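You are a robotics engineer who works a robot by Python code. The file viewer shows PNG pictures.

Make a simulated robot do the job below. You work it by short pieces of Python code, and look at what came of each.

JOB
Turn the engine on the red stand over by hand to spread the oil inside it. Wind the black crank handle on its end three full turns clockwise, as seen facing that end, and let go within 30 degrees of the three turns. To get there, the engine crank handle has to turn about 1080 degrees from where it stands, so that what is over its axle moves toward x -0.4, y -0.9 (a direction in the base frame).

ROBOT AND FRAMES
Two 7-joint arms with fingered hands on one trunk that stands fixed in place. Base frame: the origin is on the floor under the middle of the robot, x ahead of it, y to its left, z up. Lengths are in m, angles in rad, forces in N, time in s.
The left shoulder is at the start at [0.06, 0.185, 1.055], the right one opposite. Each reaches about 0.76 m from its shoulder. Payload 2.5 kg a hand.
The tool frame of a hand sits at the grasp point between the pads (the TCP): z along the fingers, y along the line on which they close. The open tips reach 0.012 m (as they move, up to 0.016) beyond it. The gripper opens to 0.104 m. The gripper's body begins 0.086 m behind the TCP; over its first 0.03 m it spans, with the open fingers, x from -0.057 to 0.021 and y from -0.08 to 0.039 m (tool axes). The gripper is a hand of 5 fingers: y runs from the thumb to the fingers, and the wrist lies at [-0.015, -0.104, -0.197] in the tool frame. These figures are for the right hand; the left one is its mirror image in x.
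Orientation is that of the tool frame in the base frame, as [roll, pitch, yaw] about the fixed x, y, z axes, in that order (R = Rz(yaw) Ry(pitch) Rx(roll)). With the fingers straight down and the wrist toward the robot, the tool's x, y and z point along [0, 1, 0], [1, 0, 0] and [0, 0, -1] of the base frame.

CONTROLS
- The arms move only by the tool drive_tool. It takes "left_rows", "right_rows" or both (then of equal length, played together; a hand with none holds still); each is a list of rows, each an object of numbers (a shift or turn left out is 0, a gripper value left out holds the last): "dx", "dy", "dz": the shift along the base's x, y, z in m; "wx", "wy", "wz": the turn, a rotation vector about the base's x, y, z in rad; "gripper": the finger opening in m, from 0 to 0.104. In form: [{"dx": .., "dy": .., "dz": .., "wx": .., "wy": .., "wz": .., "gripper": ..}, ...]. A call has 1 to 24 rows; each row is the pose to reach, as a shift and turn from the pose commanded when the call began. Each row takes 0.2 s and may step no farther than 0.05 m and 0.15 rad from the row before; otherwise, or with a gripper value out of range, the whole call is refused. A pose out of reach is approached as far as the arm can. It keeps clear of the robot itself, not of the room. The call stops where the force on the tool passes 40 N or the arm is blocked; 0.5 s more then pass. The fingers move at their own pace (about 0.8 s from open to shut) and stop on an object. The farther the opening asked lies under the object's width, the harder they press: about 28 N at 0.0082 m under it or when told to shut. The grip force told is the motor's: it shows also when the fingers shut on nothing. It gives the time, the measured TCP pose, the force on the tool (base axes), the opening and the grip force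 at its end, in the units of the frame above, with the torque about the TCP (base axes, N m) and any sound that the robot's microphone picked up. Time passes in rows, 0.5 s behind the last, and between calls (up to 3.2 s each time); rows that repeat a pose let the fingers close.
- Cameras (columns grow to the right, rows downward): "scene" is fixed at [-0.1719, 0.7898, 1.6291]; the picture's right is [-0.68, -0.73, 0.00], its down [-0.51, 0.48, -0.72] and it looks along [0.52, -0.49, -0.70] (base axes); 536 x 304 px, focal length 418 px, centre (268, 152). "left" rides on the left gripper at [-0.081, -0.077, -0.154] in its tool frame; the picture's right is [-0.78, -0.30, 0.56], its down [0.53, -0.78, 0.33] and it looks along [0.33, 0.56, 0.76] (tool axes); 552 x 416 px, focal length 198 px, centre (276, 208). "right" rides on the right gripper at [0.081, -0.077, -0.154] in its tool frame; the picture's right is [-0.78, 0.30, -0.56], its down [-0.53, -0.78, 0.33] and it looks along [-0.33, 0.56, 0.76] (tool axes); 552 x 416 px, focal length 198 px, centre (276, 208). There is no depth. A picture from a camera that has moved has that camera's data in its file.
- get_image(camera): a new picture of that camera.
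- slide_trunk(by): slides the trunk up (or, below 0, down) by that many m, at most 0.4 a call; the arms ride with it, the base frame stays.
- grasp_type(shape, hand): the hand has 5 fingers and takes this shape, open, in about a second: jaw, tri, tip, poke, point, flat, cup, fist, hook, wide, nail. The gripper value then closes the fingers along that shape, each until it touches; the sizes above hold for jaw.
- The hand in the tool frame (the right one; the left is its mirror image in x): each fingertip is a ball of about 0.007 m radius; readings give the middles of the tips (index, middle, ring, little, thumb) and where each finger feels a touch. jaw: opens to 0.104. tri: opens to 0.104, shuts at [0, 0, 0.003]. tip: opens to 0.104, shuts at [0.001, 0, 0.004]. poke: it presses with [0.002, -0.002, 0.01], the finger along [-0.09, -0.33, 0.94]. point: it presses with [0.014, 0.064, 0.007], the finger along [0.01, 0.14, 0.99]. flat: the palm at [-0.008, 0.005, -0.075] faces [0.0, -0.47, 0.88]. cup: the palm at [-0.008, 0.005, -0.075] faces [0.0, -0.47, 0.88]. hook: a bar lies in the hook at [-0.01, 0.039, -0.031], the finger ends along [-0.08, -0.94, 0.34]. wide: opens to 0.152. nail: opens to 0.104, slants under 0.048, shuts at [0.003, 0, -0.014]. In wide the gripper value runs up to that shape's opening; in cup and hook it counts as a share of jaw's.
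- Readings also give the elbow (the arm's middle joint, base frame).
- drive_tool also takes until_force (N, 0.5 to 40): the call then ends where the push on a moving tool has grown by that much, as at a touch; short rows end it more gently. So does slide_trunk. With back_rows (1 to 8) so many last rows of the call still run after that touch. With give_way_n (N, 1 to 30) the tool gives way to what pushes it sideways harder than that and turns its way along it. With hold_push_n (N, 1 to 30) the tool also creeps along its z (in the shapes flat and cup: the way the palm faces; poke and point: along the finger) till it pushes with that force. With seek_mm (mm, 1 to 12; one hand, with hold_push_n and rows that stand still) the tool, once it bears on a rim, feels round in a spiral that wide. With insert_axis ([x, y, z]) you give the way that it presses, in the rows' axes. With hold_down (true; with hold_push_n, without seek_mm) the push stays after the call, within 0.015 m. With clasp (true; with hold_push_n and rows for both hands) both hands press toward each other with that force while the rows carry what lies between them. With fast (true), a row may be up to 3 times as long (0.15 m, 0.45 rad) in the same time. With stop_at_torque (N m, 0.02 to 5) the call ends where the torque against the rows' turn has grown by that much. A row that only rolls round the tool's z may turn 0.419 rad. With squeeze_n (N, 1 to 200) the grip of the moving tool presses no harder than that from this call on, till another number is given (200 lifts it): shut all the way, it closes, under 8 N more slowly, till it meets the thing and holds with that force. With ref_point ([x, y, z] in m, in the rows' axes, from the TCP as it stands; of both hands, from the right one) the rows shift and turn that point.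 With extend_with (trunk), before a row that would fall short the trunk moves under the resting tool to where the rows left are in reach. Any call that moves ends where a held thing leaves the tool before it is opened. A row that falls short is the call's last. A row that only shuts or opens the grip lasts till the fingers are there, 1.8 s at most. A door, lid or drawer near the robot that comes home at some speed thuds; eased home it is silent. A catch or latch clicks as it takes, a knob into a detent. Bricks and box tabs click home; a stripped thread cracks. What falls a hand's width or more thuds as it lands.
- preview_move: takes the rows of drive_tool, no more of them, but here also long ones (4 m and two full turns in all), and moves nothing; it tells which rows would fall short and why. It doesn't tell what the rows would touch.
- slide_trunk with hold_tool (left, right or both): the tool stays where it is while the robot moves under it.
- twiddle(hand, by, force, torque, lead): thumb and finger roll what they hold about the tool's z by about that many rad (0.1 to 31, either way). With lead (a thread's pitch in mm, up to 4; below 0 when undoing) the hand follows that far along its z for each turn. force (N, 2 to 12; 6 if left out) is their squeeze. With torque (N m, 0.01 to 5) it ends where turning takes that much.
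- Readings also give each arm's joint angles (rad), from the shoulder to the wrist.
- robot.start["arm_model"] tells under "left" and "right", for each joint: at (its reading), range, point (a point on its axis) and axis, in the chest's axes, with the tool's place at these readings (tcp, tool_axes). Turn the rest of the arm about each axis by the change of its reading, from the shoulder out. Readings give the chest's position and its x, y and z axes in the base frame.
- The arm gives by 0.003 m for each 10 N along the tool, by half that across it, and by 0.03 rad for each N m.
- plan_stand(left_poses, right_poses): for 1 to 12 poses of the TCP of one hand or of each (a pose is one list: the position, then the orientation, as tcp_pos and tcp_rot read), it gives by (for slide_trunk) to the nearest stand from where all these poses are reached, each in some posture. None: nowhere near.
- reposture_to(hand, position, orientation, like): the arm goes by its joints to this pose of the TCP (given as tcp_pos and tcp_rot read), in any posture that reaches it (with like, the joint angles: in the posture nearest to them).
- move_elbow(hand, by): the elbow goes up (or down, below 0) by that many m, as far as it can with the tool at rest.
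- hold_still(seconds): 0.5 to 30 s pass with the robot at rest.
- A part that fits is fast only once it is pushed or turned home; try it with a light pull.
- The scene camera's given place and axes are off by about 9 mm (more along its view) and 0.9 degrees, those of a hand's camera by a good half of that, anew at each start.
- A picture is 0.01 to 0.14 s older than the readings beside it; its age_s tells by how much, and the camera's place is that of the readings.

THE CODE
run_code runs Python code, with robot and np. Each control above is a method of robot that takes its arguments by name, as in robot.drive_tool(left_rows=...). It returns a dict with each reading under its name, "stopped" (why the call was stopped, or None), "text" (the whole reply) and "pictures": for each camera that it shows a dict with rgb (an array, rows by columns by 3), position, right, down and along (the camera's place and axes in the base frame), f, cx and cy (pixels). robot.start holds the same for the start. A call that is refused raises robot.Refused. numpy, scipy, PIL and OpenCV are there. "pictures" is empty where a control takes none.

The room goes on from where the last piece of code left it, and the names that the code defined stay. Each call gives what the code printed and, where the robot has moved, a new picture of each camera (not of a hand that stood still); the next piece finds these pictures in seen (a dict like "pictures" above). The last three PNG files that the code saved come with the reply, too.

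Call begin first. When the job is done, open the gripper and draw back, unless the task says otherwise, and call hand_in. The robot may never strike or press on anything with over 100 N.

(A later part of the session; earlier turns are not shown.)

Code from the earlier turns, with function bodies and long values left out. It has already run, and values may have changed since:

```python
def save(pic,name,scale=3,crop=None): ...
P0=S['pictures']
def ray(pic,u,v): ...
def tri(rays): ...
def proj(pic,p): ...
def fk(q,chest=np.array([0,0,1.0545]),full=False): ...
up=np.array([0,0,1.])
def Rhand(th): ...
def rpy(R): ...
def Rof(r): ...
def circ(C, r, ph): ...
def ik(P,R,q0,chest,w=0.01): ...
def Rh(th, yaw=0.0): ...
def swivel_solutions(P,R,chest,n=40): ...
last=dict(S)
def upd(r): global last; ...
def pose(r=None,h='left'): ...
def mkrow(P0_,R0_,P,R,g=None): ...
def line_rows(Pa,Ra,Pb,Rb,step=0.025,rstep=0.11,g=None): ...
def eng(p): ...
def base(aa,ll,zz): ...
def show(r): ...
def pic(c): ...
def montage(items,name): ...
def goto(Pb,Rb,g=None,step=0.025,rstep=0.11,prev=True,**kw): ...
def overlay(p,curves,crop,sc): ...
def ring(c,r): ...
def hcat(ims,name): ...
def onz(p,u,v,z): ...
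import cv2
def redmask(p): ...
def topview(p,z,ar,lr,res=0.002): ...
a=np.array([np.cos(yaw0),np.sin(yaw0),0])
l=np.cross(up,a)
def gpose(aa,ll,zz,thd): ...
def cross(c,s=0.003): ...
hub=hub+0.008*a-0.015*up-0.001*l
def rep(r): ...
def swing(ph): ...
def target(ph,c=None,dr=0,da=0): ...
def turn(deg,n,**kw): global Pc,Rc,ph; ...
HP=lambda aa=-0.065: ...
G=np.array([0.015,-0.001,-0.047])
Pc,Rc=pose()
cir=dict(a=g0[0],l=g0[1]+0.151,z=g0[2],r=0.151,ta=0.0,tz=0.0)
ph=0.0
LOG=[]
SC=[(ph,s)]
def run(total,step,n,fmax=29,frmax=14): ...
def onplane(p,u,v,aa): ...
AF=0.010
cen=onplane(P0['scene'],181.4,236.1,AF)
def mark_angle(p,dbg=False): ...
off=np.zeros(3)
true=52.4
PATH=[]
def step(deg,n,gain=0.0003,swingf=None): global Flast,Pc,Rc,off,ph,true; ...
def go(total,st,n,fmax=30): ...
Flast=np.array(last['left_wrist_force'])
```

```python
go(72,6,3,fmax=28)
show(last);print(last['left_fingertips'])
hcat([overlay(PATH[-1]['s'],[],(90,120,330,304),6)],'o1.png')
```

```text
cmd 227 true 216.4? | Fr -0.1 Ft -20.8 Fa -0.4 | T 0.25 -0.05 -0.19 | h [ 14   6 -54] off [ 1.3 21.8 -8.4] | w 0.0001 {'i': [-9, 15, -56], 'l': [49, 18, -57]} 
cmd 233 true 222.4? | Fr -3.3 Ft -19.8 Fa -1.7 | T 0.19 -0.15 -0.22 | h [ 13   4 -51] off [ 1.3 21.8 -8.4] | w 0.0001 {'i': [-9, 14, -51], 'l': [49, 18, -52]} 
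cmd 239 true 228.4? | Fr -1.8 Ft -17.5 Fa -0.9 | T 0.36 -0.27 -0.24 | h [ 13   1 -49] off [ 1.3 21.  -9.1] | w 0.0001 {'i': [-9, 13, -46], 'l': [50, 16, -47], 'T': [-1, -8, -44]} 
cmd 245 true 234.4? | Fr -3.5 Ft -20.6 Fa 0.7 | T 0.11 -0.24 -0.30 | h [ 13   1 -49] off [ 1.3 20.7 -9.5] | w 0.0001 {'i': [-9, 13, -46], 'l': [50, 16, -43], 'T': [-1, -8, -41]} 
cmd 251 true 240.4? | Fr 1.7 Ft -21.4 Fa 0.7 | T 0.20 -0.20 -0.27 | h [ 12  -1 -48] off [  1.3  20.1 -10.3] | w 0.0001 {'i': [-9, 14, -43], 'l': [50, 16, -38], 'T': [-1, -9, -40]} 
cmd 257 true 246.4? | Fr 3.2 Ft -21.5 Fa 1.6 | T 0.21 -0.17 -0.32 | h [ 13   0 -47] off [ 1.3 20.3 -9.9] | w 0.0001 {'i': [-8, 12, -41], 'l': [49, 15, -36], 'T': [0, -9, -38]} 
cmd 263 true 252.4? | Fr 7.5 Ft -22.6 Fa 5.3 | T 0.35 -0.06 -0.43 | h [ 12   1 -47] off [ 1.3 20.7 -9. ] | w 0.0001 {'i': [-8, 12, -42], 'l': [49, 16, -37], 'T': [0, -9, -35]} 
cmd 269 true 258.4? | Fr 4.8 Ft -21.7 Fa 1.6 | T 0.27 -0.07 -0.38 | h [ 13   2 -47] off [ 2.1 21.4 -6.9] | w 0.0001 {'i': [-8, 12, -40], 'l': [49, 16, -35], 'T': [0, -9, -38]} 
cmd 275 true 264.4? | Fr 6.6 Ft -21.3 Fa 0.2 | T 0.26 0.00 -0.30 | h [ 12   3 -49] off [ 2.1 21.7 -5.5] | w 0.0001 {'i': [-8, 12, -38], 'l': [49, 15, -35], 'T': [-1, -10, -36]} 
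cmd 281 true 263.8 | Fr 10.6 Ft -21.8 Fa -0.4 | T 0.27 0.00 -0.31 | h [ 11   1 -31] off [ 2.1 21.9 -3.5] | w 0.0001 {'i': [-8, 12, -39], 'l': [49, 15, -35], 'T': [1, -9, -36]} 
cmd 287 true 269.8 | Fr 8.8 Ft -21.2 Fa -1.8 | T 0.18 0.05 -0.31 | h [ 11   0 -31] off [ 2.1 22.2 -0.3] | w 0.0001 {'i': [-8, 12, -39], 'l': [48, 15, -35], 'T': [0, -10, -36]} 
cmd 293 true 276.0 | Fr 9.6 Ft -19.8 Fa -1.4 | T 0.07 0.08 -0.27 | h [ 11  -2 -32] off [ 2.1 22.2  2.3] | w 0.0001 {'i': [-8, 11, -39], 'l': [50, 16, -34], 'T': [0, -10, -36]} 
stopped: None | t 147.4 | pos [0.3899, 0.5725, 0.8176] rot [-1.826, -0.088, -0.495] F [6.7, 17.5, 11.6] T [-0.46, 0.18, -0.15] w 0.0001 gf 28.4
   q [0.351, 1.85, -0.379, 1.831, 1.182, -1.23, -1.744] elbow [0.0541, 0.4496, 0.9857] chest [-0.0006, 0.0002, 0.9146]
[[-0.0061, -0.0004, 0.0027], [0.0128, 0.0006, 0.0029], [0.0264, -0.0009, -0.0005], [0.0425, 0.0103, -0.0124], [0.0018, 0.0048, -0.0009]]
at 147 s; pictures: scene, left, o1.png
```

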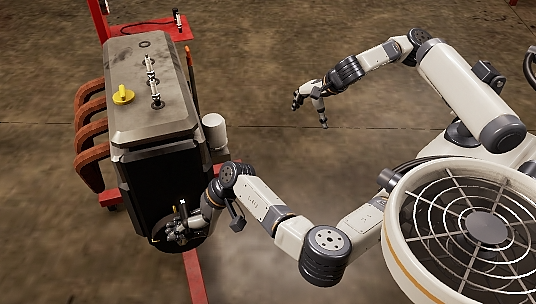

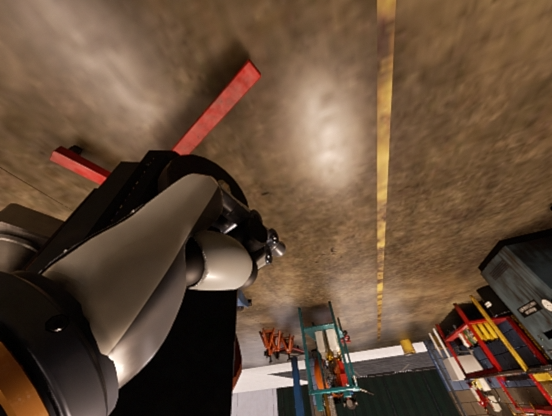

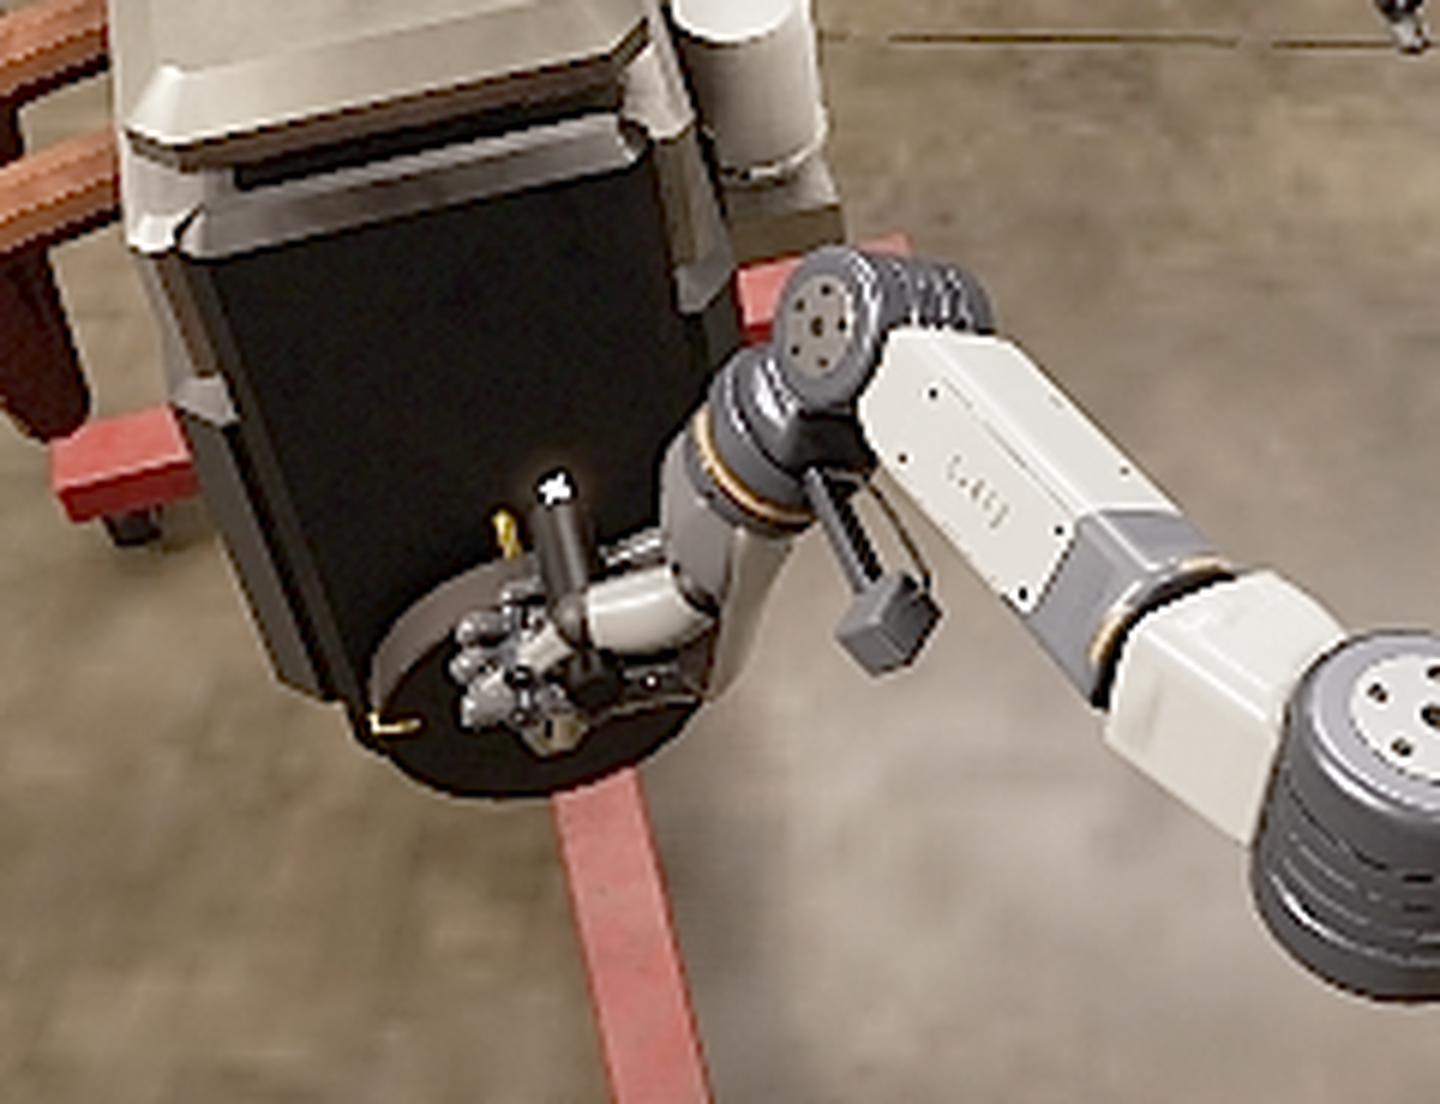

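```python
go(90,6,3,fmax=30)
show(last);print(last['left_fingertips'])
hcat([overlay(PATH[-1]['s'],[],(90,120,330,304),6)],'o1.png')
```

```text
cmd 299 true 282.0? | Fr 12.3 Ft -21.7 Fa -2.3 | T 0.21 0.15 -0.28 | h [ 11  -3 -34] off [ 2.1 21.9  5.1] | w 0.0001 {'i': [-8, 11, -40], 'l': [49, 15, -36], 'T': [0, -10, -36]} 
cmd 305 true 288.0 | Fr 7.9 Ft -20.4 Fa -1.4 | T 0.08 0.11 -0.22 | h [ 11  -4 -35] off [ 1.8 21.2  8.7] | w 0.0001 {'i': [-8, 11, -40], 'T': [-1, -12, -37]} 
cmd 311 true 294.2 | Fr 9.0 Ft -19.8 Fa -1.4 | T 0.05 0.20 -0.19 | h [ 12  -6 -36] off [ 1.8 20.4 11. ] | w 0.0001 {'i': [-8, 10, -40], 'T': [0, -12, -39]} 
cmd 317 true 301.2 | Fr 9.4 Ft -19.3 Fa -0.8 | T 0.04 0.16 -0.16 | h [ 12  -4 -39] off [ 1.8 19.3 13.5] | w 0.0001 {'i': [-8, 10, -42], 'T': [0, -10, -38]} 
cmd 323 true 307.3 | Fr 6.5 Ft -19.5 Fa -0.5 | T 0.06 0.20 -0.17 | h [ 11  -4 -40] off [ 1.8 17.9 15.9] | w 0.0001 {'i': [-8, 10, -43], 'T': [-1, -12, -40]} 
cmd 329 true 313.2 | Fr 4.8 Ft -19.4 Fa 0.1 | T 0.06 0.21 -0.14 | h [ 12  -6 -43] off [ 1.8 16.7 17.4] | w 0.0001 {'i': [-8, 7, -43], 'T': [-1, -13, -42]} 
cmd 335 true 319.0 | Fr 4.3 Ft -18.5 Fa -1.2 | T 0.02 0.16 -0.10 | h [ 10  -8 -46] off [ 1.8 15.7 18.5] | w 0.0001 {'T': [-1, -13, -43]} 
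cmd 341 true 325.8 | Fr 4.4 Ft -19.7 Fa -2.3 | T 0.05 0.21 -0.05 | h [ 10  -6 -47] off [ 1.8 14.7 19.3] | w 0.0001 {'T': [-1, -15, -44]} 
cmd 347 true 331.9 | Fr 5.1 Ft -17.3 Fa -1.5 | T 0.04 0.24 -0.02 | h [ 11  -6 -49] off [ 1.4 13.6 20. ] | w 0.0001 {'T': [-2, -16, -52]} 
cmd 353 true 338.0 | Fr 3.0 Ft -18.3 Fa -0.0 | T 0.10 0.24 -0.05 | h [ 10  -4 -52] off [ 1.4 12.3 20.8] | w 0.0001 {'T': [-1, -16, -53]} 
cmd 359 true 343.3 | Fr 3.0 Ft -18.4 Fa 1.5 | T 0.05 0.29 -0.08 | h [ 11  -6 -55] off [ 1.4 11.4 21.1] | w 0.0001 {'T': [-4, -16, -57]} 
cmd 365 true 349.9 | Fr 4.6 Ft -17.9 Fa 1.5 | T 0.03 0.33 -0.02 | h [ 11  -3 -56] off [ 1.4 10.6 21.4] | w 0.0001 {'T': [-6, -16, -60]} 
cmd 371 true 356.4 | Fr 5.7 Ft -19.7 Fa -1.9 | T 0.13 0.36 0.16 | h [  9  -1 -57] off [ 1.4  9.2 21.6] | w 0.0001 {'T': [-8, -16, -64]} 
cmd 377 true 362.7 | Fr 3.7 Ft -17.8 Fa 1.2 | T 0.00 0.34 0.05 | h [ 10  -1 -59] off [ 1.4  7.5 21.7] | w 0.0001 {'T': [-9, -13, -67]} 
cmd 383 true 368.4 | Fr 1.3 Ft -17.6 Fa 0.3 | T 0.11 0.37 0.09 | h [ 11   1 -62] off [ 1.4  6.4 21.7] | w 0.0001 {'T': [-10, -15, -68]} 
stopped: None | t 163.2 | pos [0.3464, 0.4741, 0.6313] rot [-1.993, -0.088, -0.482] F [-1.3, -3.6, 17.2] T [-0.59, 0.58, 0.09] w 0.0001 gf 27.8
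   q [0.246, 1.632, -0.728, 2.091, 0.813, -1.138, -1.248] elbow [0.0728, 0.4554, 0.9213] chest [-0.0006, -0.001, 0.9155]
[[-0.0072, -0.0013, 0.0034], [0.0097, 0.0023, 0.0036], [0.0264, -0.0009, -0.0005], [0.0425, 0.0103, -0.0124], [0.0007, 0.0073, -0.0021]]
at 163 s; pictures: scene, left, o1.png
```

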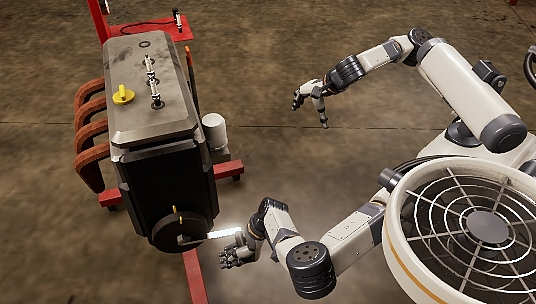

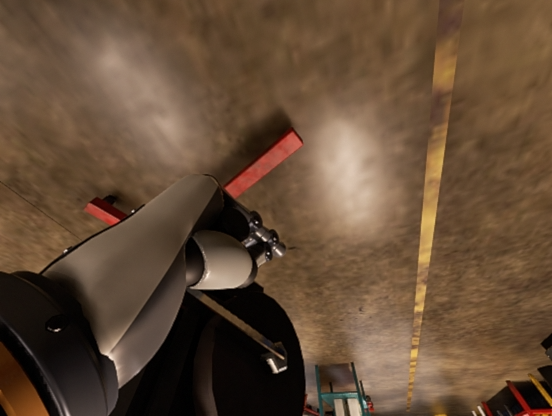

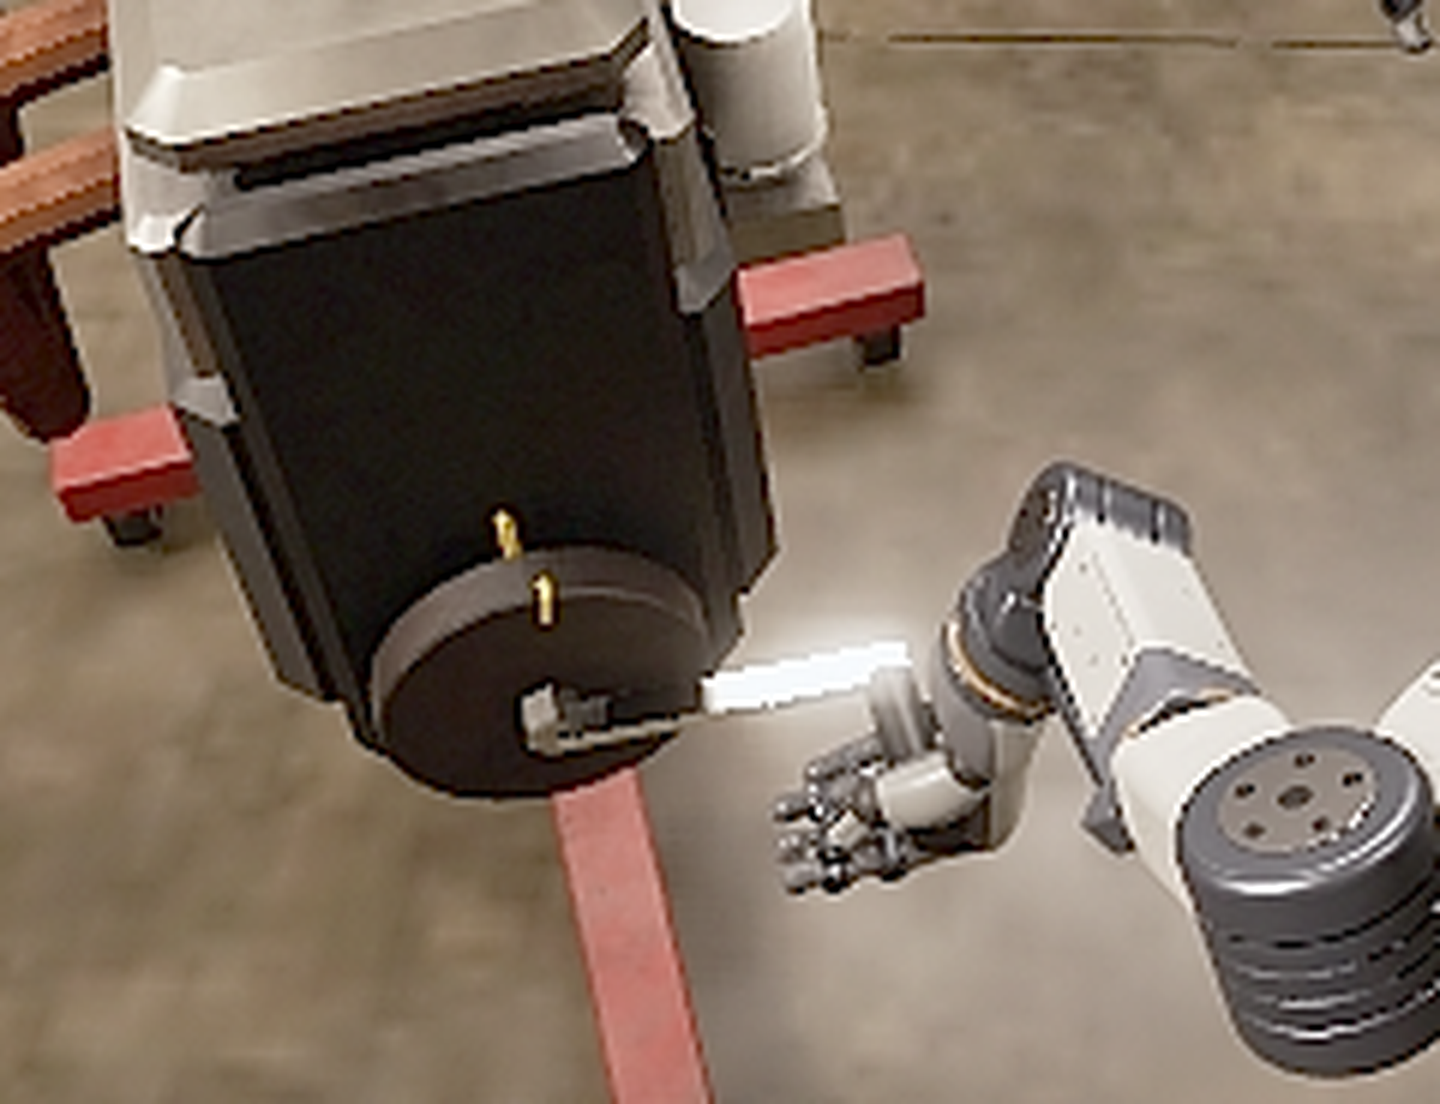

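```python
def polar(P,R):
    g=eng(P+R@G);dl=g[1]-cir['l'];dz=g[2]-cir['z']
    return np.arctan2(-dz,-dl),np.hypot(dl,dz),g[0]
A_=np.array([polar(d['Pc'],d['Rc']) for d in PATH]);an=np.unwrap(A_[:,0])
Fr_=np.array([d['Fr'] for d in PATH])
rr_=A_[:,1]+0.0003*Fr_
def basis(x): 
    x=np.atleast_1d(x);return np.column_stack([np.ones_like(x)]+[f(k*x) for k in (1,2,3) for f in (np.cos,np.sin)])
B=basis(an);co=np.linalg.solve(B.T@B+np.diag([0,0,0,.3,.3,1,1]),B.T@rr_)
print('radius table',np.round(basis(np.radians(np.arange(0,360,30)))@co*1000,1),'rms',np.std(B@co-rr_))
print('lead',[(int(d['true']),round(float(np.degrees(x)-d['true']),1)) for d,x in zip(PATH,an) if d['ok']][::3])
pa=an[-1];dr=A_[-1,1]-(basis(pa)@co)[0];da=A_[-1,2]-cir['a'];print(np.degrees(pa),dr,da)
def tgt2(x,dr,da): return target(x,dr=(basis(x)@co)[0]-cir['r']+dr,da=da)
rows=[mkrow(Pc,Rc,*tgt2(pa+p_,0,da)) for p_ in np.radians(np.arange(1,25)*15)]
print(robot.preview_move(left_rows=rows)['text'].split('\n')[0])
lead=np.degrees(pa)-true
def step2(deg,n):
    global pa,Pc,Rc,dr,da,true,Flast,lead
    t=np.radians(true);er=-l*np.cos(t)-up*np.sin(t);F=Flast
    ddr=0.00025*(F@er);dda=0.00015*(F@a)*(abs(F@a)>2.5)
    ddr=np.clip(dr+ddr,-0.012,0.012)-dr;dda=np.clip(da+dda,-0.002,0.004)-da
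    T=[tgt2(pa+np.radians(deg)*k/n,dr+ddr*min(1,2*k/n),da+dda*min(1,2*k/n)) for k in range(1,n+1)]
    r=upd(robot.drive_tool(left_rows=[mkrow(Pc,Rc,*t_) for t_ in T]))
    Pm,Rm=pose(r)
    if r['stopped']: print('STOP',r['stopped']);Pc,Rc=Pm,Rm
    else: pa+=np.radians(deg);dr+=ddr;da+=dda;Pc,Rc=T[-1]
    s=pic('scene');m,q=mark_angle(s);m+=1.0
    # expected angle from the hand and the first turn's lead
    okp=[(x%(2*np.pi),np.degrees(x)-d['true']) for d,x in zip(PATH,an) if d['ok']]
    exp=np.degrees(pa)-np.interp(pa%(2*np.pi),[o[0] for o in okp],[o[1] for o in okp],period=2*np.pi)
    mm=exp+(m-exp+180)%360-180;ok=q>25 and abs(mm-exp)<10
    true=mm if ok else exp
    t=np.radians(true);er=-l*np.cos(t)-up*np.sin(t);et=l*np.sin(t)-up*np.cos(t)
    F=np.array(r['left_wrist_force']);Flast=F
    tch={n_:np.round(np.array(x)*1000).astype(int).tolist() for n_,x in zip('imrlT',r.get('left_touch') or []) if x}
    print('cmd %.0f true %.1f%s | Fr %.1f Ft %.1f Fa %.1f | dr %.1f da %.1f | w %.4f %s'%(np.degrees(pa),true,'' if ok else '?',F@er,F@et,F@a,dr*1000,da*1000,r['left_grip_width'],tch),'q',np.round(r['left_joint angles'],1),[x for x in r['text'].split('\n') if 'sound' in x or 'heard' in x or 'microphone' in x] or '')
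    global slast;slast=s
    return r
def go2(total,st,n,fmax=30):
    for i in range(int(round(total/st))):
        r=step2(st,n)
        if r['stopped'] or np.linalg.norm(Flast)>fmax or abs(Flast@a)>12 or r['left_grip_width']>0.006 or not r.get('left_touch'):
            print('halt');return False
    return True
go2(180,12,5)
hcat([overlay(slast,[],(90,120,330,304),5)],'o1.png')
```

```text
radius table [140.7 138.3 142.  146.7 152.9 162.8 169.1 163.3 152.  147.8 149.8 147.6] rms 0.0006505884762728304
lead [(56, 8.5), (74, 9.7), (92, 10.1), (110, 10.4), (128, 9.4), (145, 9.0), (269, 8.8), (294, 8.0), (313, 6.6), (331, 6.1), (349, 6.7), (368, 7.3)]
375.7301697034275 -0.0007757916486210714 0.0014198222345992162
every row is in reach
cmd 388 true 378.6 | Fr -2.0 Ft -19.8 Fa 0.5 | dr -0.5 da 1.4 | w 0.0001 {'l': [49, 14, -67], 'T': [-10, -14, -71]} q [ 0.2  1.6 -0.8  2.   0.7 -1.1 -1.3] 
cmd 400 true 390.1 | Fr 2.3 Ft -19.3 Fa -1.3 | dr -1.0 da 1.4 | w 0.0001 {'l': [50, 14, -68], 'T': [-10, -13, -73]} q [ 0.2  1.5 -0.8  1.9  0.6 -1.1 -1.3] 
cmd 412 true 401.8 | Fr 3.4 Ft -18.6 Fa -0.5 | dr -0.4 da 1.4 | w 0.0001 {'l': [49, 14, -70], 'T': [-10, -13, -73]} q [ 0.2  1.4 -0.8  1.8  0.6 -1.  -1.3] 
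cmd 424 true 414.7 | Fr 3.7 Ft -20.1 Fa -1.5 | dr 0.5 da 1.4 | w 0.0001 {'l': [48, 15, -69], 'T': [-10, -13, -73]} q [ 0.2  1.3 -0.8  1.7  0.5 -1.  -1.3] 
cmd 436 true 426.5 | Fr 3.9 Ft -19.0 Fa 0.6 | dr 1.4 da 1.4 | w 0.0001 {'l': [49, 14, -70], 'T': [-10, -13, -75]} q [ 0.2  1.2 -0.8  1.5  0.4 -0.9 -1.3] 
cmd 448 true 438.7 | Fr 2.1 Ft -21.9 Fa -1.1 | dr 2.4 da 1.4 | w 0.0001 {'l': [48, 14, -70], 'T': [-10, -12, -72]} q [ 0.3  1.2 -0.8  1.4  0.3 -0.8 -1.4] 
cmd 460 true 451.1 | Fr -0.0 Ft -21.9 Fa -2.0 | dr 2.9 da 1.4 | w 0.0001 {'l': [49, 14, -70], 'T': [-10, -13, -74]} q [ 0.3  1.1 -0.8  1.2  0.3 -0.8 -1.4] 
cmd 472 true 463.0 | Fr 0.5 Ft -19.6 Fa -1.3 | dr 2.9 da 1.4 | w 0.0001 {'l': [48, 15, -70], 'T': [-10, -13, -75]} q [ 0.4  1.  -0.8  1.   0.2 -0.7 -1.5] 
cmd 484 true 475.8 | Fr -0.9 Ft -20.1 Fa -0.2 | dr 3.0 da 1.4 | w 0.0001 {'l': [48, 15, -69], 'T': [-10, -13, -73]} q [ 0.5  1.  -0.8  0.8  0.2 -0.6 -1.5] 
cmd 496 true 488.9 | Fr -2.0 Ft -18.9 Fa 0.3 | dr 2.8 da 1.4 | w 0.0001 {'l': [49, 15, -70], 'T': [-10, -12, -75]} q [ 0.6  0.9 -0.8  0.6  0.2 -0.5 -1.6] 
cmd 508 true 498.4? | Fr -4.6 Ft -17.0 Fa 1.6 | dr 2.3 da 1.4 | w 0.0001 {'l': [49, 16, -69], 'T': [-10, -13, -73]} q [ 0.8  0.9 -0.9  0.4  0.3 -0.3 -1.8] 
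cmd 520 true 514.1 | Fr -2.7 Ft -16.3 Fa 3.7 | dr 1.1 da 1.4 | w 0.0001 {'l': [50, 15, -71], 'T': [-10, -12, -74]} q [ 0.9  0.8 -0.9  0.2  0.4 -0.3 -2. ] 
cmd 532 true 524.3? | Fr 2.3 Ft -22.6 Fa 1.7 | dr 0.5 da 2.0 | w 0.0001 {'l': [50, 16, -69], 'T': [-10, -10, -71]} q [ 0.9  0.9 -0.9  0.4  0.4 -0.4 -2. ] 
cmd 544 true 537.5? | Fr -2.4 Ft -21.4 Fa 2.1 | dr 1.0 da 2.0 | w 0.0001 {'l': [49, 16, -68], 'T': [-10, -10, -73]} q [ 0.9  1.  -0.9  0.6  0.4 -0.5 -2. ] 
cmd 556 true 551.6 | Fr -0.2 Ft -22.5 Fa 3.4 | dr 0.4 da 2.0 | w 0.0001 {'l': [49, 17, -65]} q [ 0.9  1.2 -0.8  0.8  0.4 -0.7 -2. ]
at 186 s; pictures: scene, left, o1.png
```

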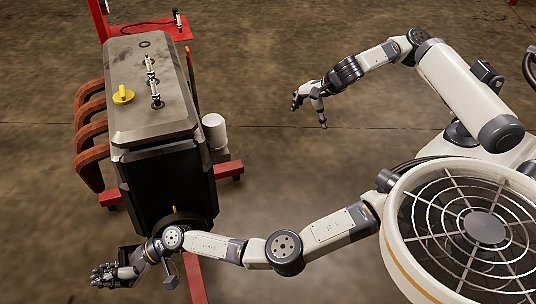

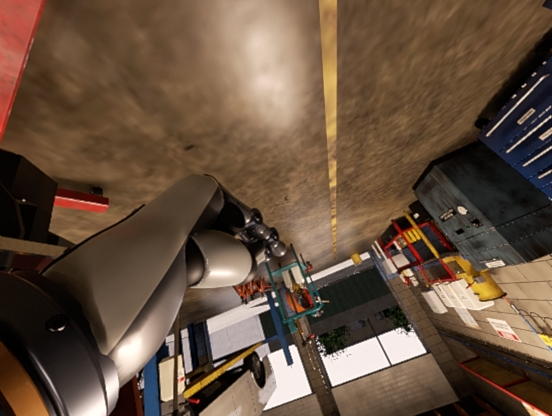

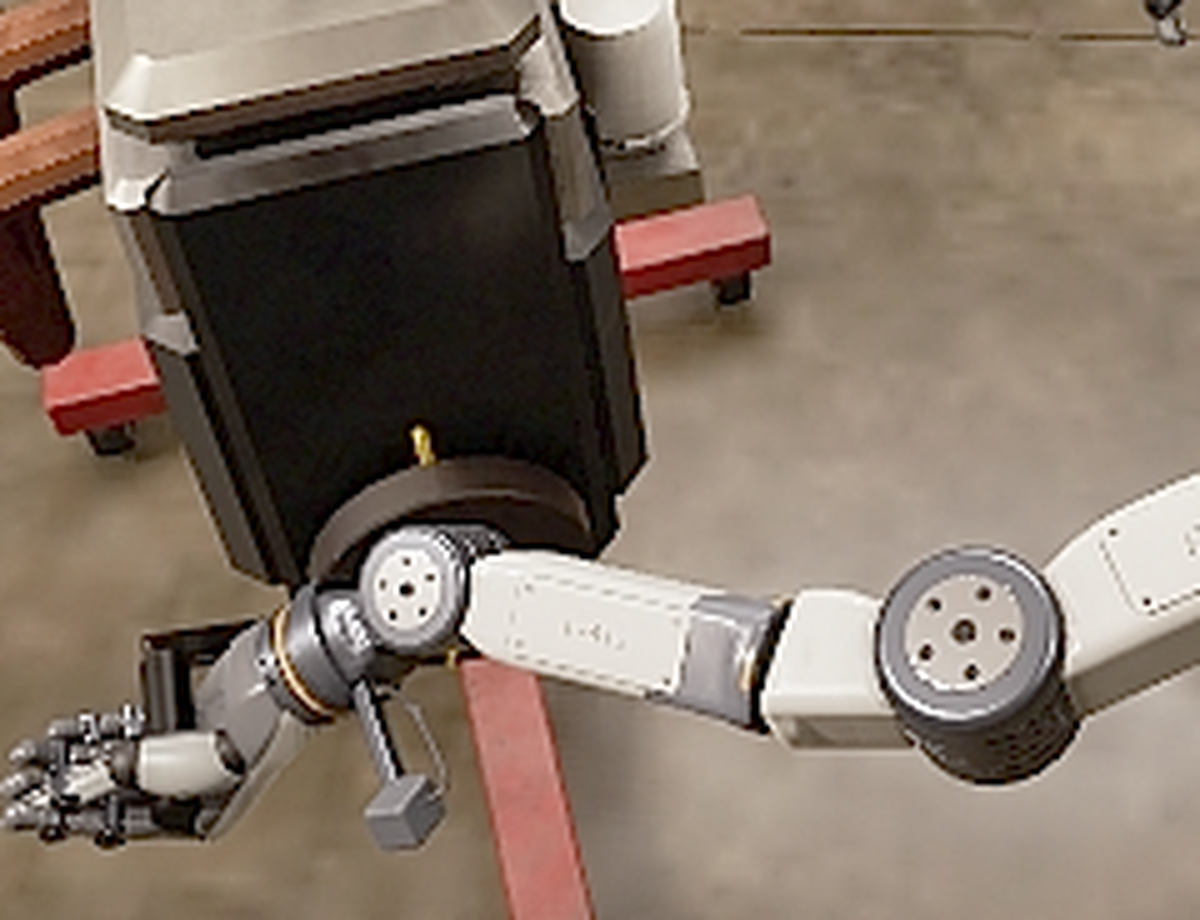

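```python
go2(180,12,5)
show(last);print(last['left_fingertips'])
hcat([overlay(slast,[],(90,120,330,304),5)],'o1.png')
```

```text
cmd 568 true 563.0? | Fr 2.7 Ft -21.8 Fa 0.7 | dr 0.4 da 2.5 | w 0.0001 {'i': [-9, 16, -59], 'l': [49, 19, -61]} q [ 0.8  1.3 -0.8  1.   0.5 -0.8 -2. ] 
cmd 580 true 574.2? | Fr 2.9 Ft -20.8 Fa 0.2 | dr 1.1 da 2.5 | w 0.0001 {'i': [-9, 14, -54], 'l': [49, 19, -57]} q [ 0.8  1.4 -0.8  1.2  0.6 -0.9 -2. ] 
cmd 592 true 585.4? | Fr 1.3 Ft -17.3 Fa 1.0 | dr 1.8 da 2.5 | w 0.0001 {'i': [-9, 14, -48]} q [ 0.8  1.5 -0.8  1.3  0.7 -1.  -2. ] 
cmd 604 true 596.6? | Fr -0.4 Ft -21.2 Fa 1.5 | dr 2.1 da 2.5 | w 0.0001 {'i': [-9, 13, -45], 'T': [-2, -10, -42]} q [ 0.8  1.5 -0.8  1.5  0.8 -1.1 -2. ] 
cmd 616 true 607.8? | Fr 1.4 Ft -22.3 Fa 3.5 | dr 2.0 da 2.5 | w 0.0001 {'i': [-9, 13, -42], 'T': [-2, -8, -38]} q [ 0.8  1.6 -0.8  1.6  0.8 -1.2 -1.9] 
cmd 628 true 619.1? | Fr 1.3 Ft -21.2 Fa 1.4 | dr 2.4 da 3.0 | w 0.0001 {'i': [-8, 12, -41], 'T': [-2, -8, -39]} q [ 0.8  1.6 -0.8  1.7  0.9 -1.3 -1.9] 
cmd 640 true 631.9 | Fr 2.9 Ft -21.1 Fa 1.1 | dr 2.7 da 3.0 | w 0.0001 {'i': [-9, 11, -41], 'T': [-2, -9, -38]} q [ 0.9  1.7 -0.7  1.8  1.  -1.4 -1.8] 
cmd 652 true 643.3 | Fr 0.3 Ft -21.1 Fa 0.6 | dr 3.4 da 3.0 | w 0.0001 {'i': [-9, 12, -40], 'T': [-2, -9, -36]} q [ 0.9  1.7 -0.7  1.9  1.1 -1.4 -1.7] 
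cmd 664 true 657.4 | Fr 0.0 Ft -19.9 Fa 0.8 | dr 3.5 da 3.0 | w 0.0001 {'i': [-9, 11, -41], 'T': [-2, -10, -39]} q [ 0.8  1.8 -0.8  2.   1.1 -1.4 -1.7] 
cmd 676 true 669.6 | Fr 0.6 Ft -19.7 Fa -2.3 | dr 3.5 da 3.0 | w 0.0001 {'i': [-9, 11, -43], 'T': [-2, -10, -40]} q [ 0.8  1.8 -0.8  2.1  1.1 -1.4 -1.6] 
cmd 688 true 681.7 | Fr 0.6 Ft -19.3 Fa -2.4 | dr 3.7 da 3.0 | w 0.0001 {'i': [-9, 10, -44], 'T': [-2, -12, -41]} q [ 0.8  1.8 -0.9  2.2  1.1 -1.4 -1.5] 
cmd 700 true 694.2 | Fr -1.2 Ft -18.6 Fa -1.0 | dr 3.8 da 3.0 | w 0.0001 {'T': [-1, -14, -45]} q [ 0.7  1.8 -0.9  2.2  1.1 -1.3 -1.4] 
cmd 712 true 706.3 | Fr 2.6 Ft -17.9 Fa -0.4 | dr 3.5 da 3.0 | w 0.0001 {'T': [-3, -14, -52]} q [ 0.7  1.7 -1.   2.2  1.  -1.3 -1.3] 
cmd 724 true 717.8 | Fr 0.3 Ft -18.7 Fa 0.0 | dr 4.2 da 3.0 | w 0.0001 {'T': [-5, -15, -61]} q [ 0.6  1.7 -1.   2.2  0.9 -1.2 -1.3] 
cmd 736 true 729.8 | Fr 1.8 Ft -18.9 Fa -0.7 | dr 4.3 da 3.0 | w 0.0001 {'T': [-8, -15, -63]} q [ 0.6  1.6 -1.1  2.1  0.8 -1.1 -1.3] 
stopped: None | t 210.3 | pos [0.3457, 0.4691, 0.629] rot [-2.008, -0.094, -0.477] F [-2.7, -4.2, 18.3] T [-0.59, 0.48, 0.01] w 0.0001 gf 27.5
   q [0.593, 1.618, -1.063, 2.101, 0.812, -1.148, -1.258] elbow [0.0702, 0.4563, 0.9185] chest [0.0001, -0.001, 0.9164]
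[[-0.0057, -0.0001, 0.0023], [0.0092, 0.0019, 0.0031], [0.0279, -0.0019, 0.0003], [0.0428, 0.0134, -0.0135], [0.0004, 0.0069, -0.0021]]
at 210 s; pictures: scene, left, o1.png
```

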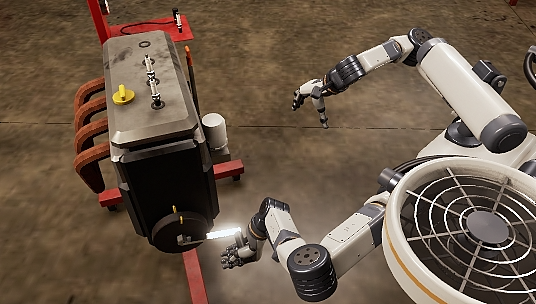

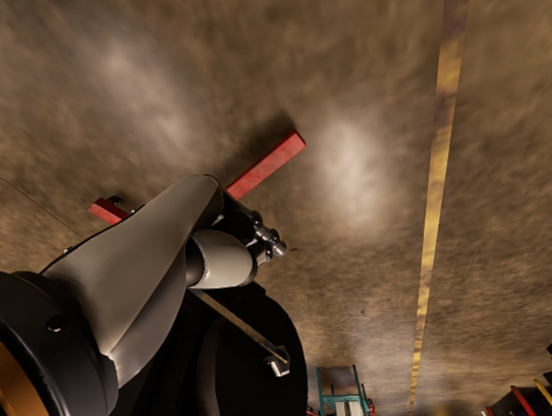

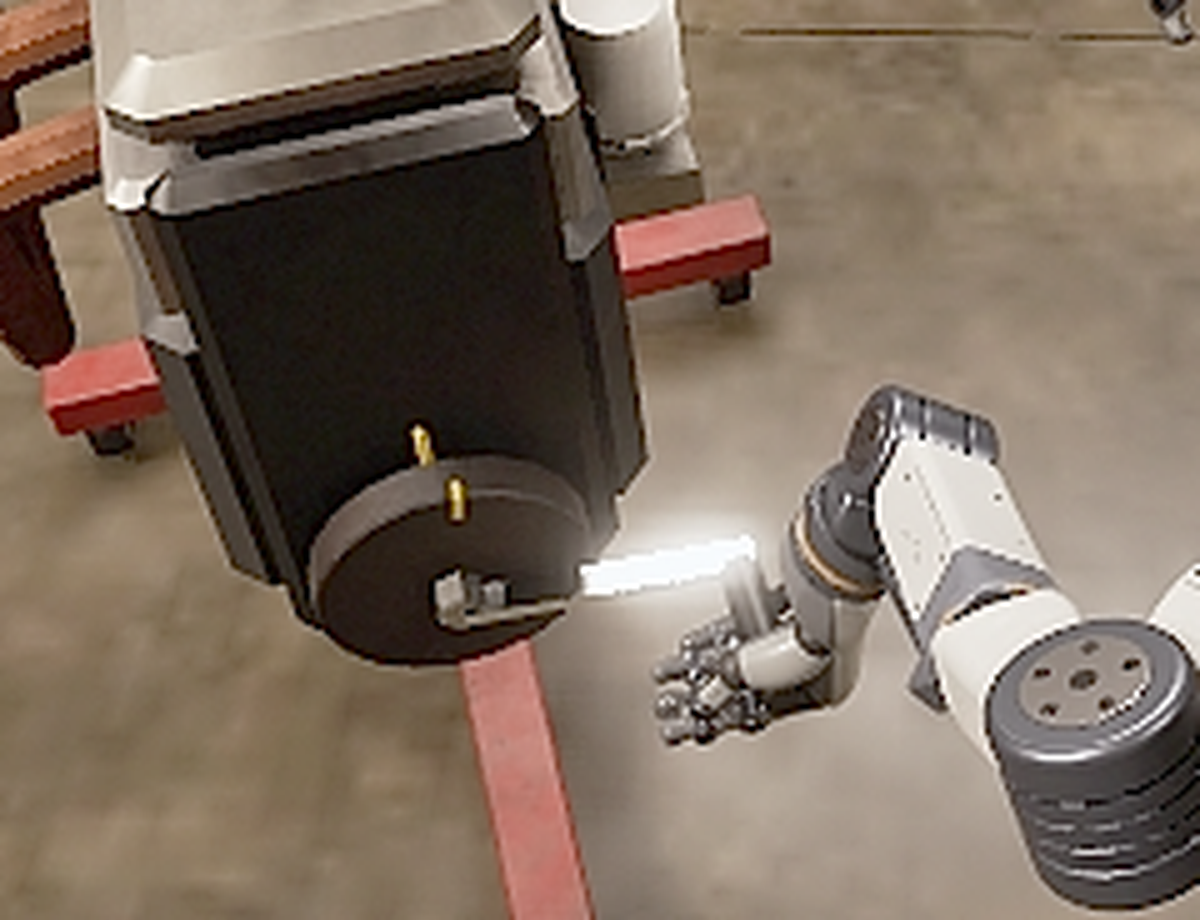

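```python
rows=[mkrow(Pc,Rc,*tgt2(pa+p_,0.002,da)) for p_ in np.radians(np.arange(1,25)*14.5)]
t=robot.preview_move(left_rows=rows)['text'].split('\n')[0];print(t)
if t.startswith('every row'):
    go2(336,12,5)
show(last)
hcat([overlay(slast,[],(90,120,330,304),5)],'o1.png')
```

```text
every row is in reach
cmd 748 true 740.6 | Fr -2.8 Ft -17.7 Fa 1.3 | dr 4.7 da 3.0 | w 0.0001 {'T': [-10, -14, -69]} q [ 0.6  1.6 -1.1  2.   0.7 -1.1 -1.2] 
cmd 760 true 751.5 | Fr -6.3 Ft -19.7 Fa -0.4 | dr 4.0 da 3.0 | w 0.0001 {'l': [49, 14, -69], 'T': [-10, -14, -72]} q [ 0.5  1.5 -1.1  1.9  0.7 -1.  -1.2] 
cmd 772 true 762.9 | Fr -1.1 Ft -18.0 Fa 1.5 | dr 2.4 da 3.0 | w 0.0001 {'l': [48, 14, -69], 'T': [-10, -13, -73]} q [ 0.5  1.4 -1.1  1.8  0.6 -1.  -1.2] 
cmd 784 true 775.0 | Fr -0.5 Ft -19.3 Fa -0.3 | dr 2.1 da 3.0 | w 0.0001 {'l': [49, 13, -71], 'T': [-10, -13, -73]} q [ 0.5  1.4 -1.2  1.6  0.5 -0.9 -1.2] 
cmd 796 true 787.4 | Fr -0.1 Ft -20.1 Fa -0.1 | dr 2.0 da 3.0 | w 0.0001 {'l': [48, 14, -70], 'T': [-10, -13, -75]} q [ 0.5  1.3 -1.2  1.5  0.4 -0.9 -1.2] 
cmd 808 true 798.8 | Fr 3.0 Ft -21.3 Fa -0.8 | dr 2.0 da 3.0 | w 0.0001 {'l': [48, 14, -70], 'T': [-10, -13, -72]} q [ 0.5  1.2 -1.2  1.3  0.4 -0.8 -1.2] 
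cmd 820 true 811.5 | Fr -0.4 Ft -21.7 Fa -2.4 | dr 2.7 da 3.0 | w 0.0001 {'l': [49, 14, -70], 'T': [-11, -14, -73]} q [ 0.6  1.2 -1.2  1.2  0.3 -0.7 -1.2] 
cmd 832 true 823.2 | Fr -1.8 Ft -19.7 Fa -2.0 | dr 2.6 da 3.0 | w 0.0001 {'l': [48, 14, -70], 'T': [-10, -12, -74]} q [ 0.6  1.1 -1.2  1.   0.3 -0.6 -1.3] 
cmd 844 true 835.9 | Fr -0.5 Ft -18.7 Fa -1.0 | dr 2.2 da 3.0 | w 0.0001 {'l': [50, 15, -70], 'T': [-10, -13, -71]} q [ 0.7  1.  -1.2  0.8  0.3 -0.5 -1.3] 
cmd 856 true 848.9 | Fr -4.9 Ft -17.6 Fa -2.1 | dr 2.1 da 3.0 | w 0.0001 {'l': [49, 15, -70], 'T': [-10, -13, -76]} q [ 0.7  1.  -1.2  0.6  0.3 -0.4 -1.4] 
cmd 868 true 858.4? | Fr -4.7 Ft -17.6 Fa -0.4 | dr 0.8 da 3.0 | w 0.0001 {'l': [49, 14, -70], 'T': [-10, -12, -72]} q [ 0.8  0.9 -1.2  0.3  0.5 -0.3 -1.7] 
cmd 880 true 871.2? | Fr 2.9 Ft -22.3 Fa 3.1 | dr -0.3 da 3.0 | w 0.0001 {'l': [49, 16, -71], 'T': [-10, -11, -73]} q [ 0.9  0.9 -1.3  0.2  0.6 -0.3 -1.9] 
cmd 892 true 884.3? | Fr -0.6 Ft -22.4 Fa 1.0 | dr 0.4 da 3.5 | w 0.0001 {'l': [49, 15, -71], 'T': [-10, -11, -71]} q [ 1.   0.9 -1.3  0.3  0.6 -0.3 -1.9] 
cmd 904 true 897.5? | Fr -2.6 Ft -22.4 Fa 2.5 | dr 0.3 da 3.5 | w 0.0001 {'l': [49, 17, -68], 'T': [-10, -10, -74]} q [ 1.   1.1 -1.3  0.5  0.6 -0.5 -1.9] 
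cmd 916 true 910.6? | Fr -1.8 Ft -22.9 Fa 2.6 | dr -0.4 da 3.5 | w 0.0001 {'i': [-9, 16, -62], 'l': [50, 20, -66]} q [ 1.1  1.2 -1.2  0.8  0.6 -0.6 -1.9] 
cmd 928 true 923.0? | Fr 4.3 Ft -21.0 Fa 1.5 | dr -0.8 da 3.9 | w 0.0001 {'i': [-10, 17, -59], 'r': [31, 19, -60], 'l': [49, 19, -62]} q [ 1.1  1.3 -1.2  1.   0.6 -0.7 -1.9] 
cmd 940 true 934.2? | Fr 1.1 Ft -23.2 Fa 0.4 | dr 0.2 da 3.9 | w 0.0001 {'i': [-10, 16, -55], 'r': [31, 18, -53], 'l': [48, 20, -56]} q [ 1.1  1.4 -1.2  1.2  0.7 -0.9 -1.9] 
cmd 952 true 945.4? | Fr -3.6 Ft -22.1 Fa 1.4 | dr 0.5 da 3.9 | w 0.0001 {'i': [-9, 14, -47], 'l': [50, 17, -48], 'T': [-2, -7, -43]} q [ 1.1  1.5 -1.2  1.3  0.7 -1.  -1.9] 
cmd 964 true 956.6? | Fr 1.5 Ft -21.4 Fa 1.0 | dr -0.4 da 3.9 | w 0.0001 {'i': [-9, 13, -43], 'l': [50, 17, -40], 'T': [-2, -7, -40]} q [ 1.2  1.5 -1.1  1.5  0.8 -1.1 -1.9] 
cmd 976 true 967.8? | Fr 5.3 Ft -21.3 Fa 0.9 | dr 0.0 da 3.9 | w 0.0001 {'i': [-9, 13, -42], 'l': [49, 17, -38], 'T': [-1, -8, -37]} q [ 1.2  1.6 -1.1  1.6  0.8 -1.2 -1.9] 
cmd 988 true 979.1? | Fr 4.9 Ft -21.5 Fa 1.5 | dr 1.3 da 3.9 | w 0.0001 {'i': [-9, 12, -40], 'l': [49, 17, -36], 'T': [-1, -8, -36]} q [ 1.2  1.6 -1.1  1.7  0.9 -1.3 -1.9] 
cmd 1000 true 991.2 | Fr 4.9 Ft -20.6 Fa -0.1 | dr 2.6 da 3.9 | w 0.0001 {'i': [-9, 13, -40], 'l': [49, 17, -36], 'T': [-1, -9, -37]} q [ 1.2  1.7 -1.1  1.8  1.  -1.4 -1.8] 
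cmd 1012 true 1003.0 | Fr 3.0 Ft -21.1 Fa -0.5 | dr 3.8 da 3.9 | w 0.0001 {'i': [-9, 12, -40], 'T': [-1, -8, -36]} q [ 1.2  1.7 -1.   1.9  1.  -1.5 -1.8] 
cmd 1024 true 1017.4 | Fr -0.2 Ft -20.4 Fa -0.4 | dr 4.5 da 3.9 | w 0.0001 {'i': [-9, 11, -40], 'T': [-2, -9, -37]} q [ 1.2  1.7 -1.1  2.   1.1 -1.5 -1.7] 
cmd 1036 true 1029.3 | Fr 0.4 Ft -20.3 Fa -3.7 | dr 4.5 da 3.9 | w 0.0001 {'i': [-9, 11, -42], 'T': [-2, -10, -39]} q [ 1.2  1.7 -1.1  2.1  1.1 -1.5 -1.6] 
cmd 1048 true 1041.7 | Fr 0.9 Ft -19.3 Fa -1.9 | dr 4.6 da 3.3 | w 0.0001 {'i': [-8, 10, -44], 'T': [-2, -11, -39]} q [ 1.2  1.7 -1.2  2.2  1.1 -1.4 -1.5] 
cmd 1060 true 1053.9 | Fr -1.3 Ft -18.9 Fa -0.3 | dr 4.8 da 3.3 | w 0.0001 {'T': [-2, -14, -46]} q [ 1.1  1.7 -1.2  2.2  1.  -1.4 -1.4] 
cmd 1072 true 1065.9 | Fr 3.6 Ft -18.8 Fa -1.0 | dr 4.5 da 3.3 | w 0.0001 {'T': [-3, -16, -53]} q [ 1.   1.7 -1.3  2.2  1.  -1.3 -1.4] 
stopped: None | t 252.0 | pos [0.3407, 0.4659, 0.6896] rot [-2.004, -0.098, -0.469] F [-0.5, 1.4, 19.1] T [-0.75, 0.43, -0.11] w 0.0001 gf 28.1
   q [1.042, 1.698, -1.281, 2.196, 0.97, -1.309, -1.368] elbow [0.049, 0.4562, 0.9281] chest [-0.0007, 0.0001, 0.9144]
at 252 s; pictures: scene, left, o1.png
```

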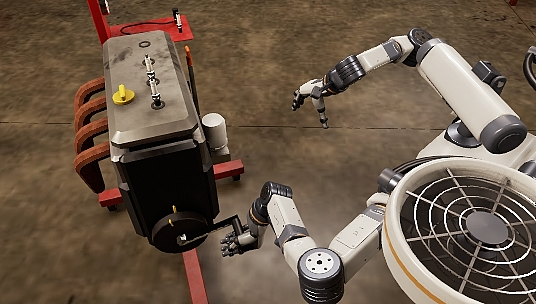

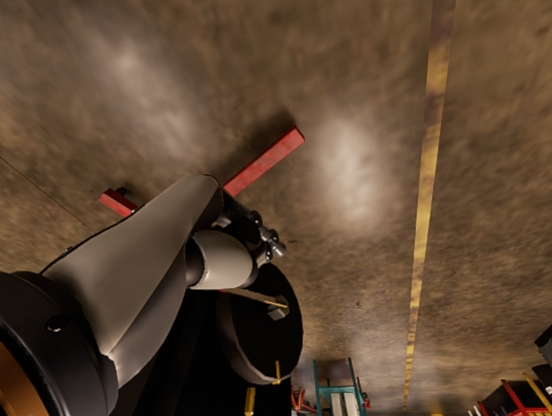

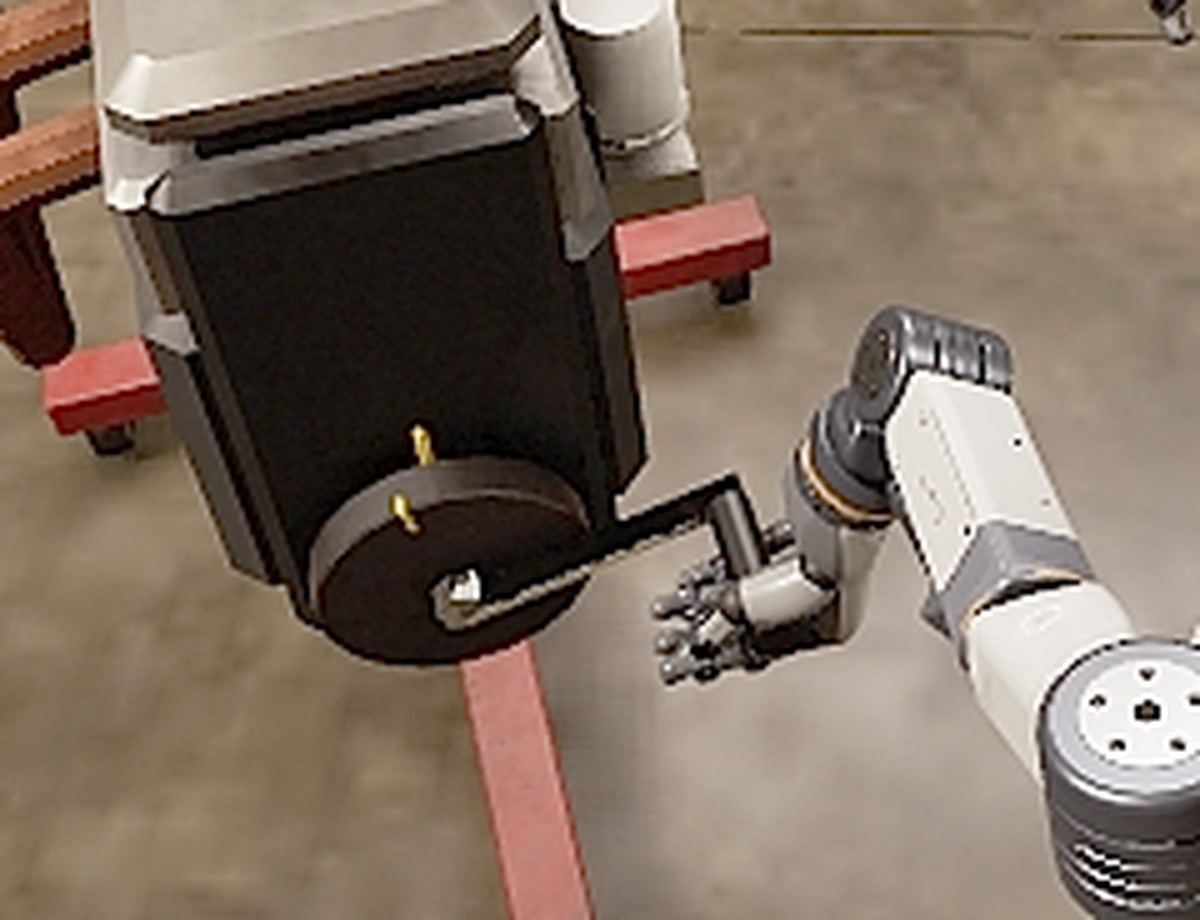

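```python
go2(16,8,4)
r=step2(-4,3)
r=upd(robot.drive_tool(left_rows=[dict(gripper=0.104)]*4));show(r);rep(r)
Pm,Rm=pose()
t=np.radians(true);hp=base(-0.063,cir['l'],cir['z'])+cir['r']*(-l*np.cos(t)-up*np.sin(t))
print('handle in tool',Rm.T@(hp-Pm))
s=pic('scene');print(mark_angle(s))
hcat([overlay(s,[],(130,170,330,304),6)],'o1.png')
```

```text
cmd 1080 true 1073.7 | Fr 0.4 Ft -18.1 Fa -0.3 | dr 5.4 da 3.3 | w 0.0001 {'T': [-3, -15, -56]} q [ 1.   1.7 -1.3  2.2  0.9 -1.3 -1.3] 
cmd 1088 true 1081.4 | Fr -0.1 Ft -18.8 Fa -0.1 | dr 5.5 da 3.3 | w 0.0001 {'T': [-6, -16, -61]} q [ 1.   1.6 -1.3  2.1  0.9 -1.2 -1.3] 
cmd 1084 true 1081.4 | Fr -3.1 Ft -3.1 Fa 0.3 | dr 5.5 da 3.3 | w 0.0001 {'T': [-4, -14, -58]} q [ 1.   1.6 -1.3  2.2  0.9 -1.2 -1.3] 
stopped: None | t 256.7 | pos [0.3387, 0.4641, 0.6473] rot [-2.009, -0.08, -0.468] F [0.3, 0.0, -0.2] T [-0.01, 0.03, 0.01] w 0.0963 gf 0.0
   q [0.956, 1.641, -1.351, 2.162, 0.853, -1.239, -1.281] elbow [0.0648, 0.4562, 0.9207] chest [-0.0006, -0.0003, 0.9146]
 touch None
 tips [[-0.0063, 0.054, 0.0044], [0.011, 0.0587, 0.0034], [0.0269, 0.0583, -0.0001], [0.0429, 0.0563, -0.0193], [0.0006, -0.0606, 0.001]]
 F tool [-0.0597 -1.048   0.5702] F eng [-0.0872  0.9641  0.7   ] T about G eng [0.0292 0.0333 0.0021] G eng [-0.0611 -0.1459 -0.0122]
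handle in tool [ 0.0136 -0.004  -0.0528]
(0.4703046750099764, 75.15275573730469)
at 257 s; pictures: scene, left, o1.png
```

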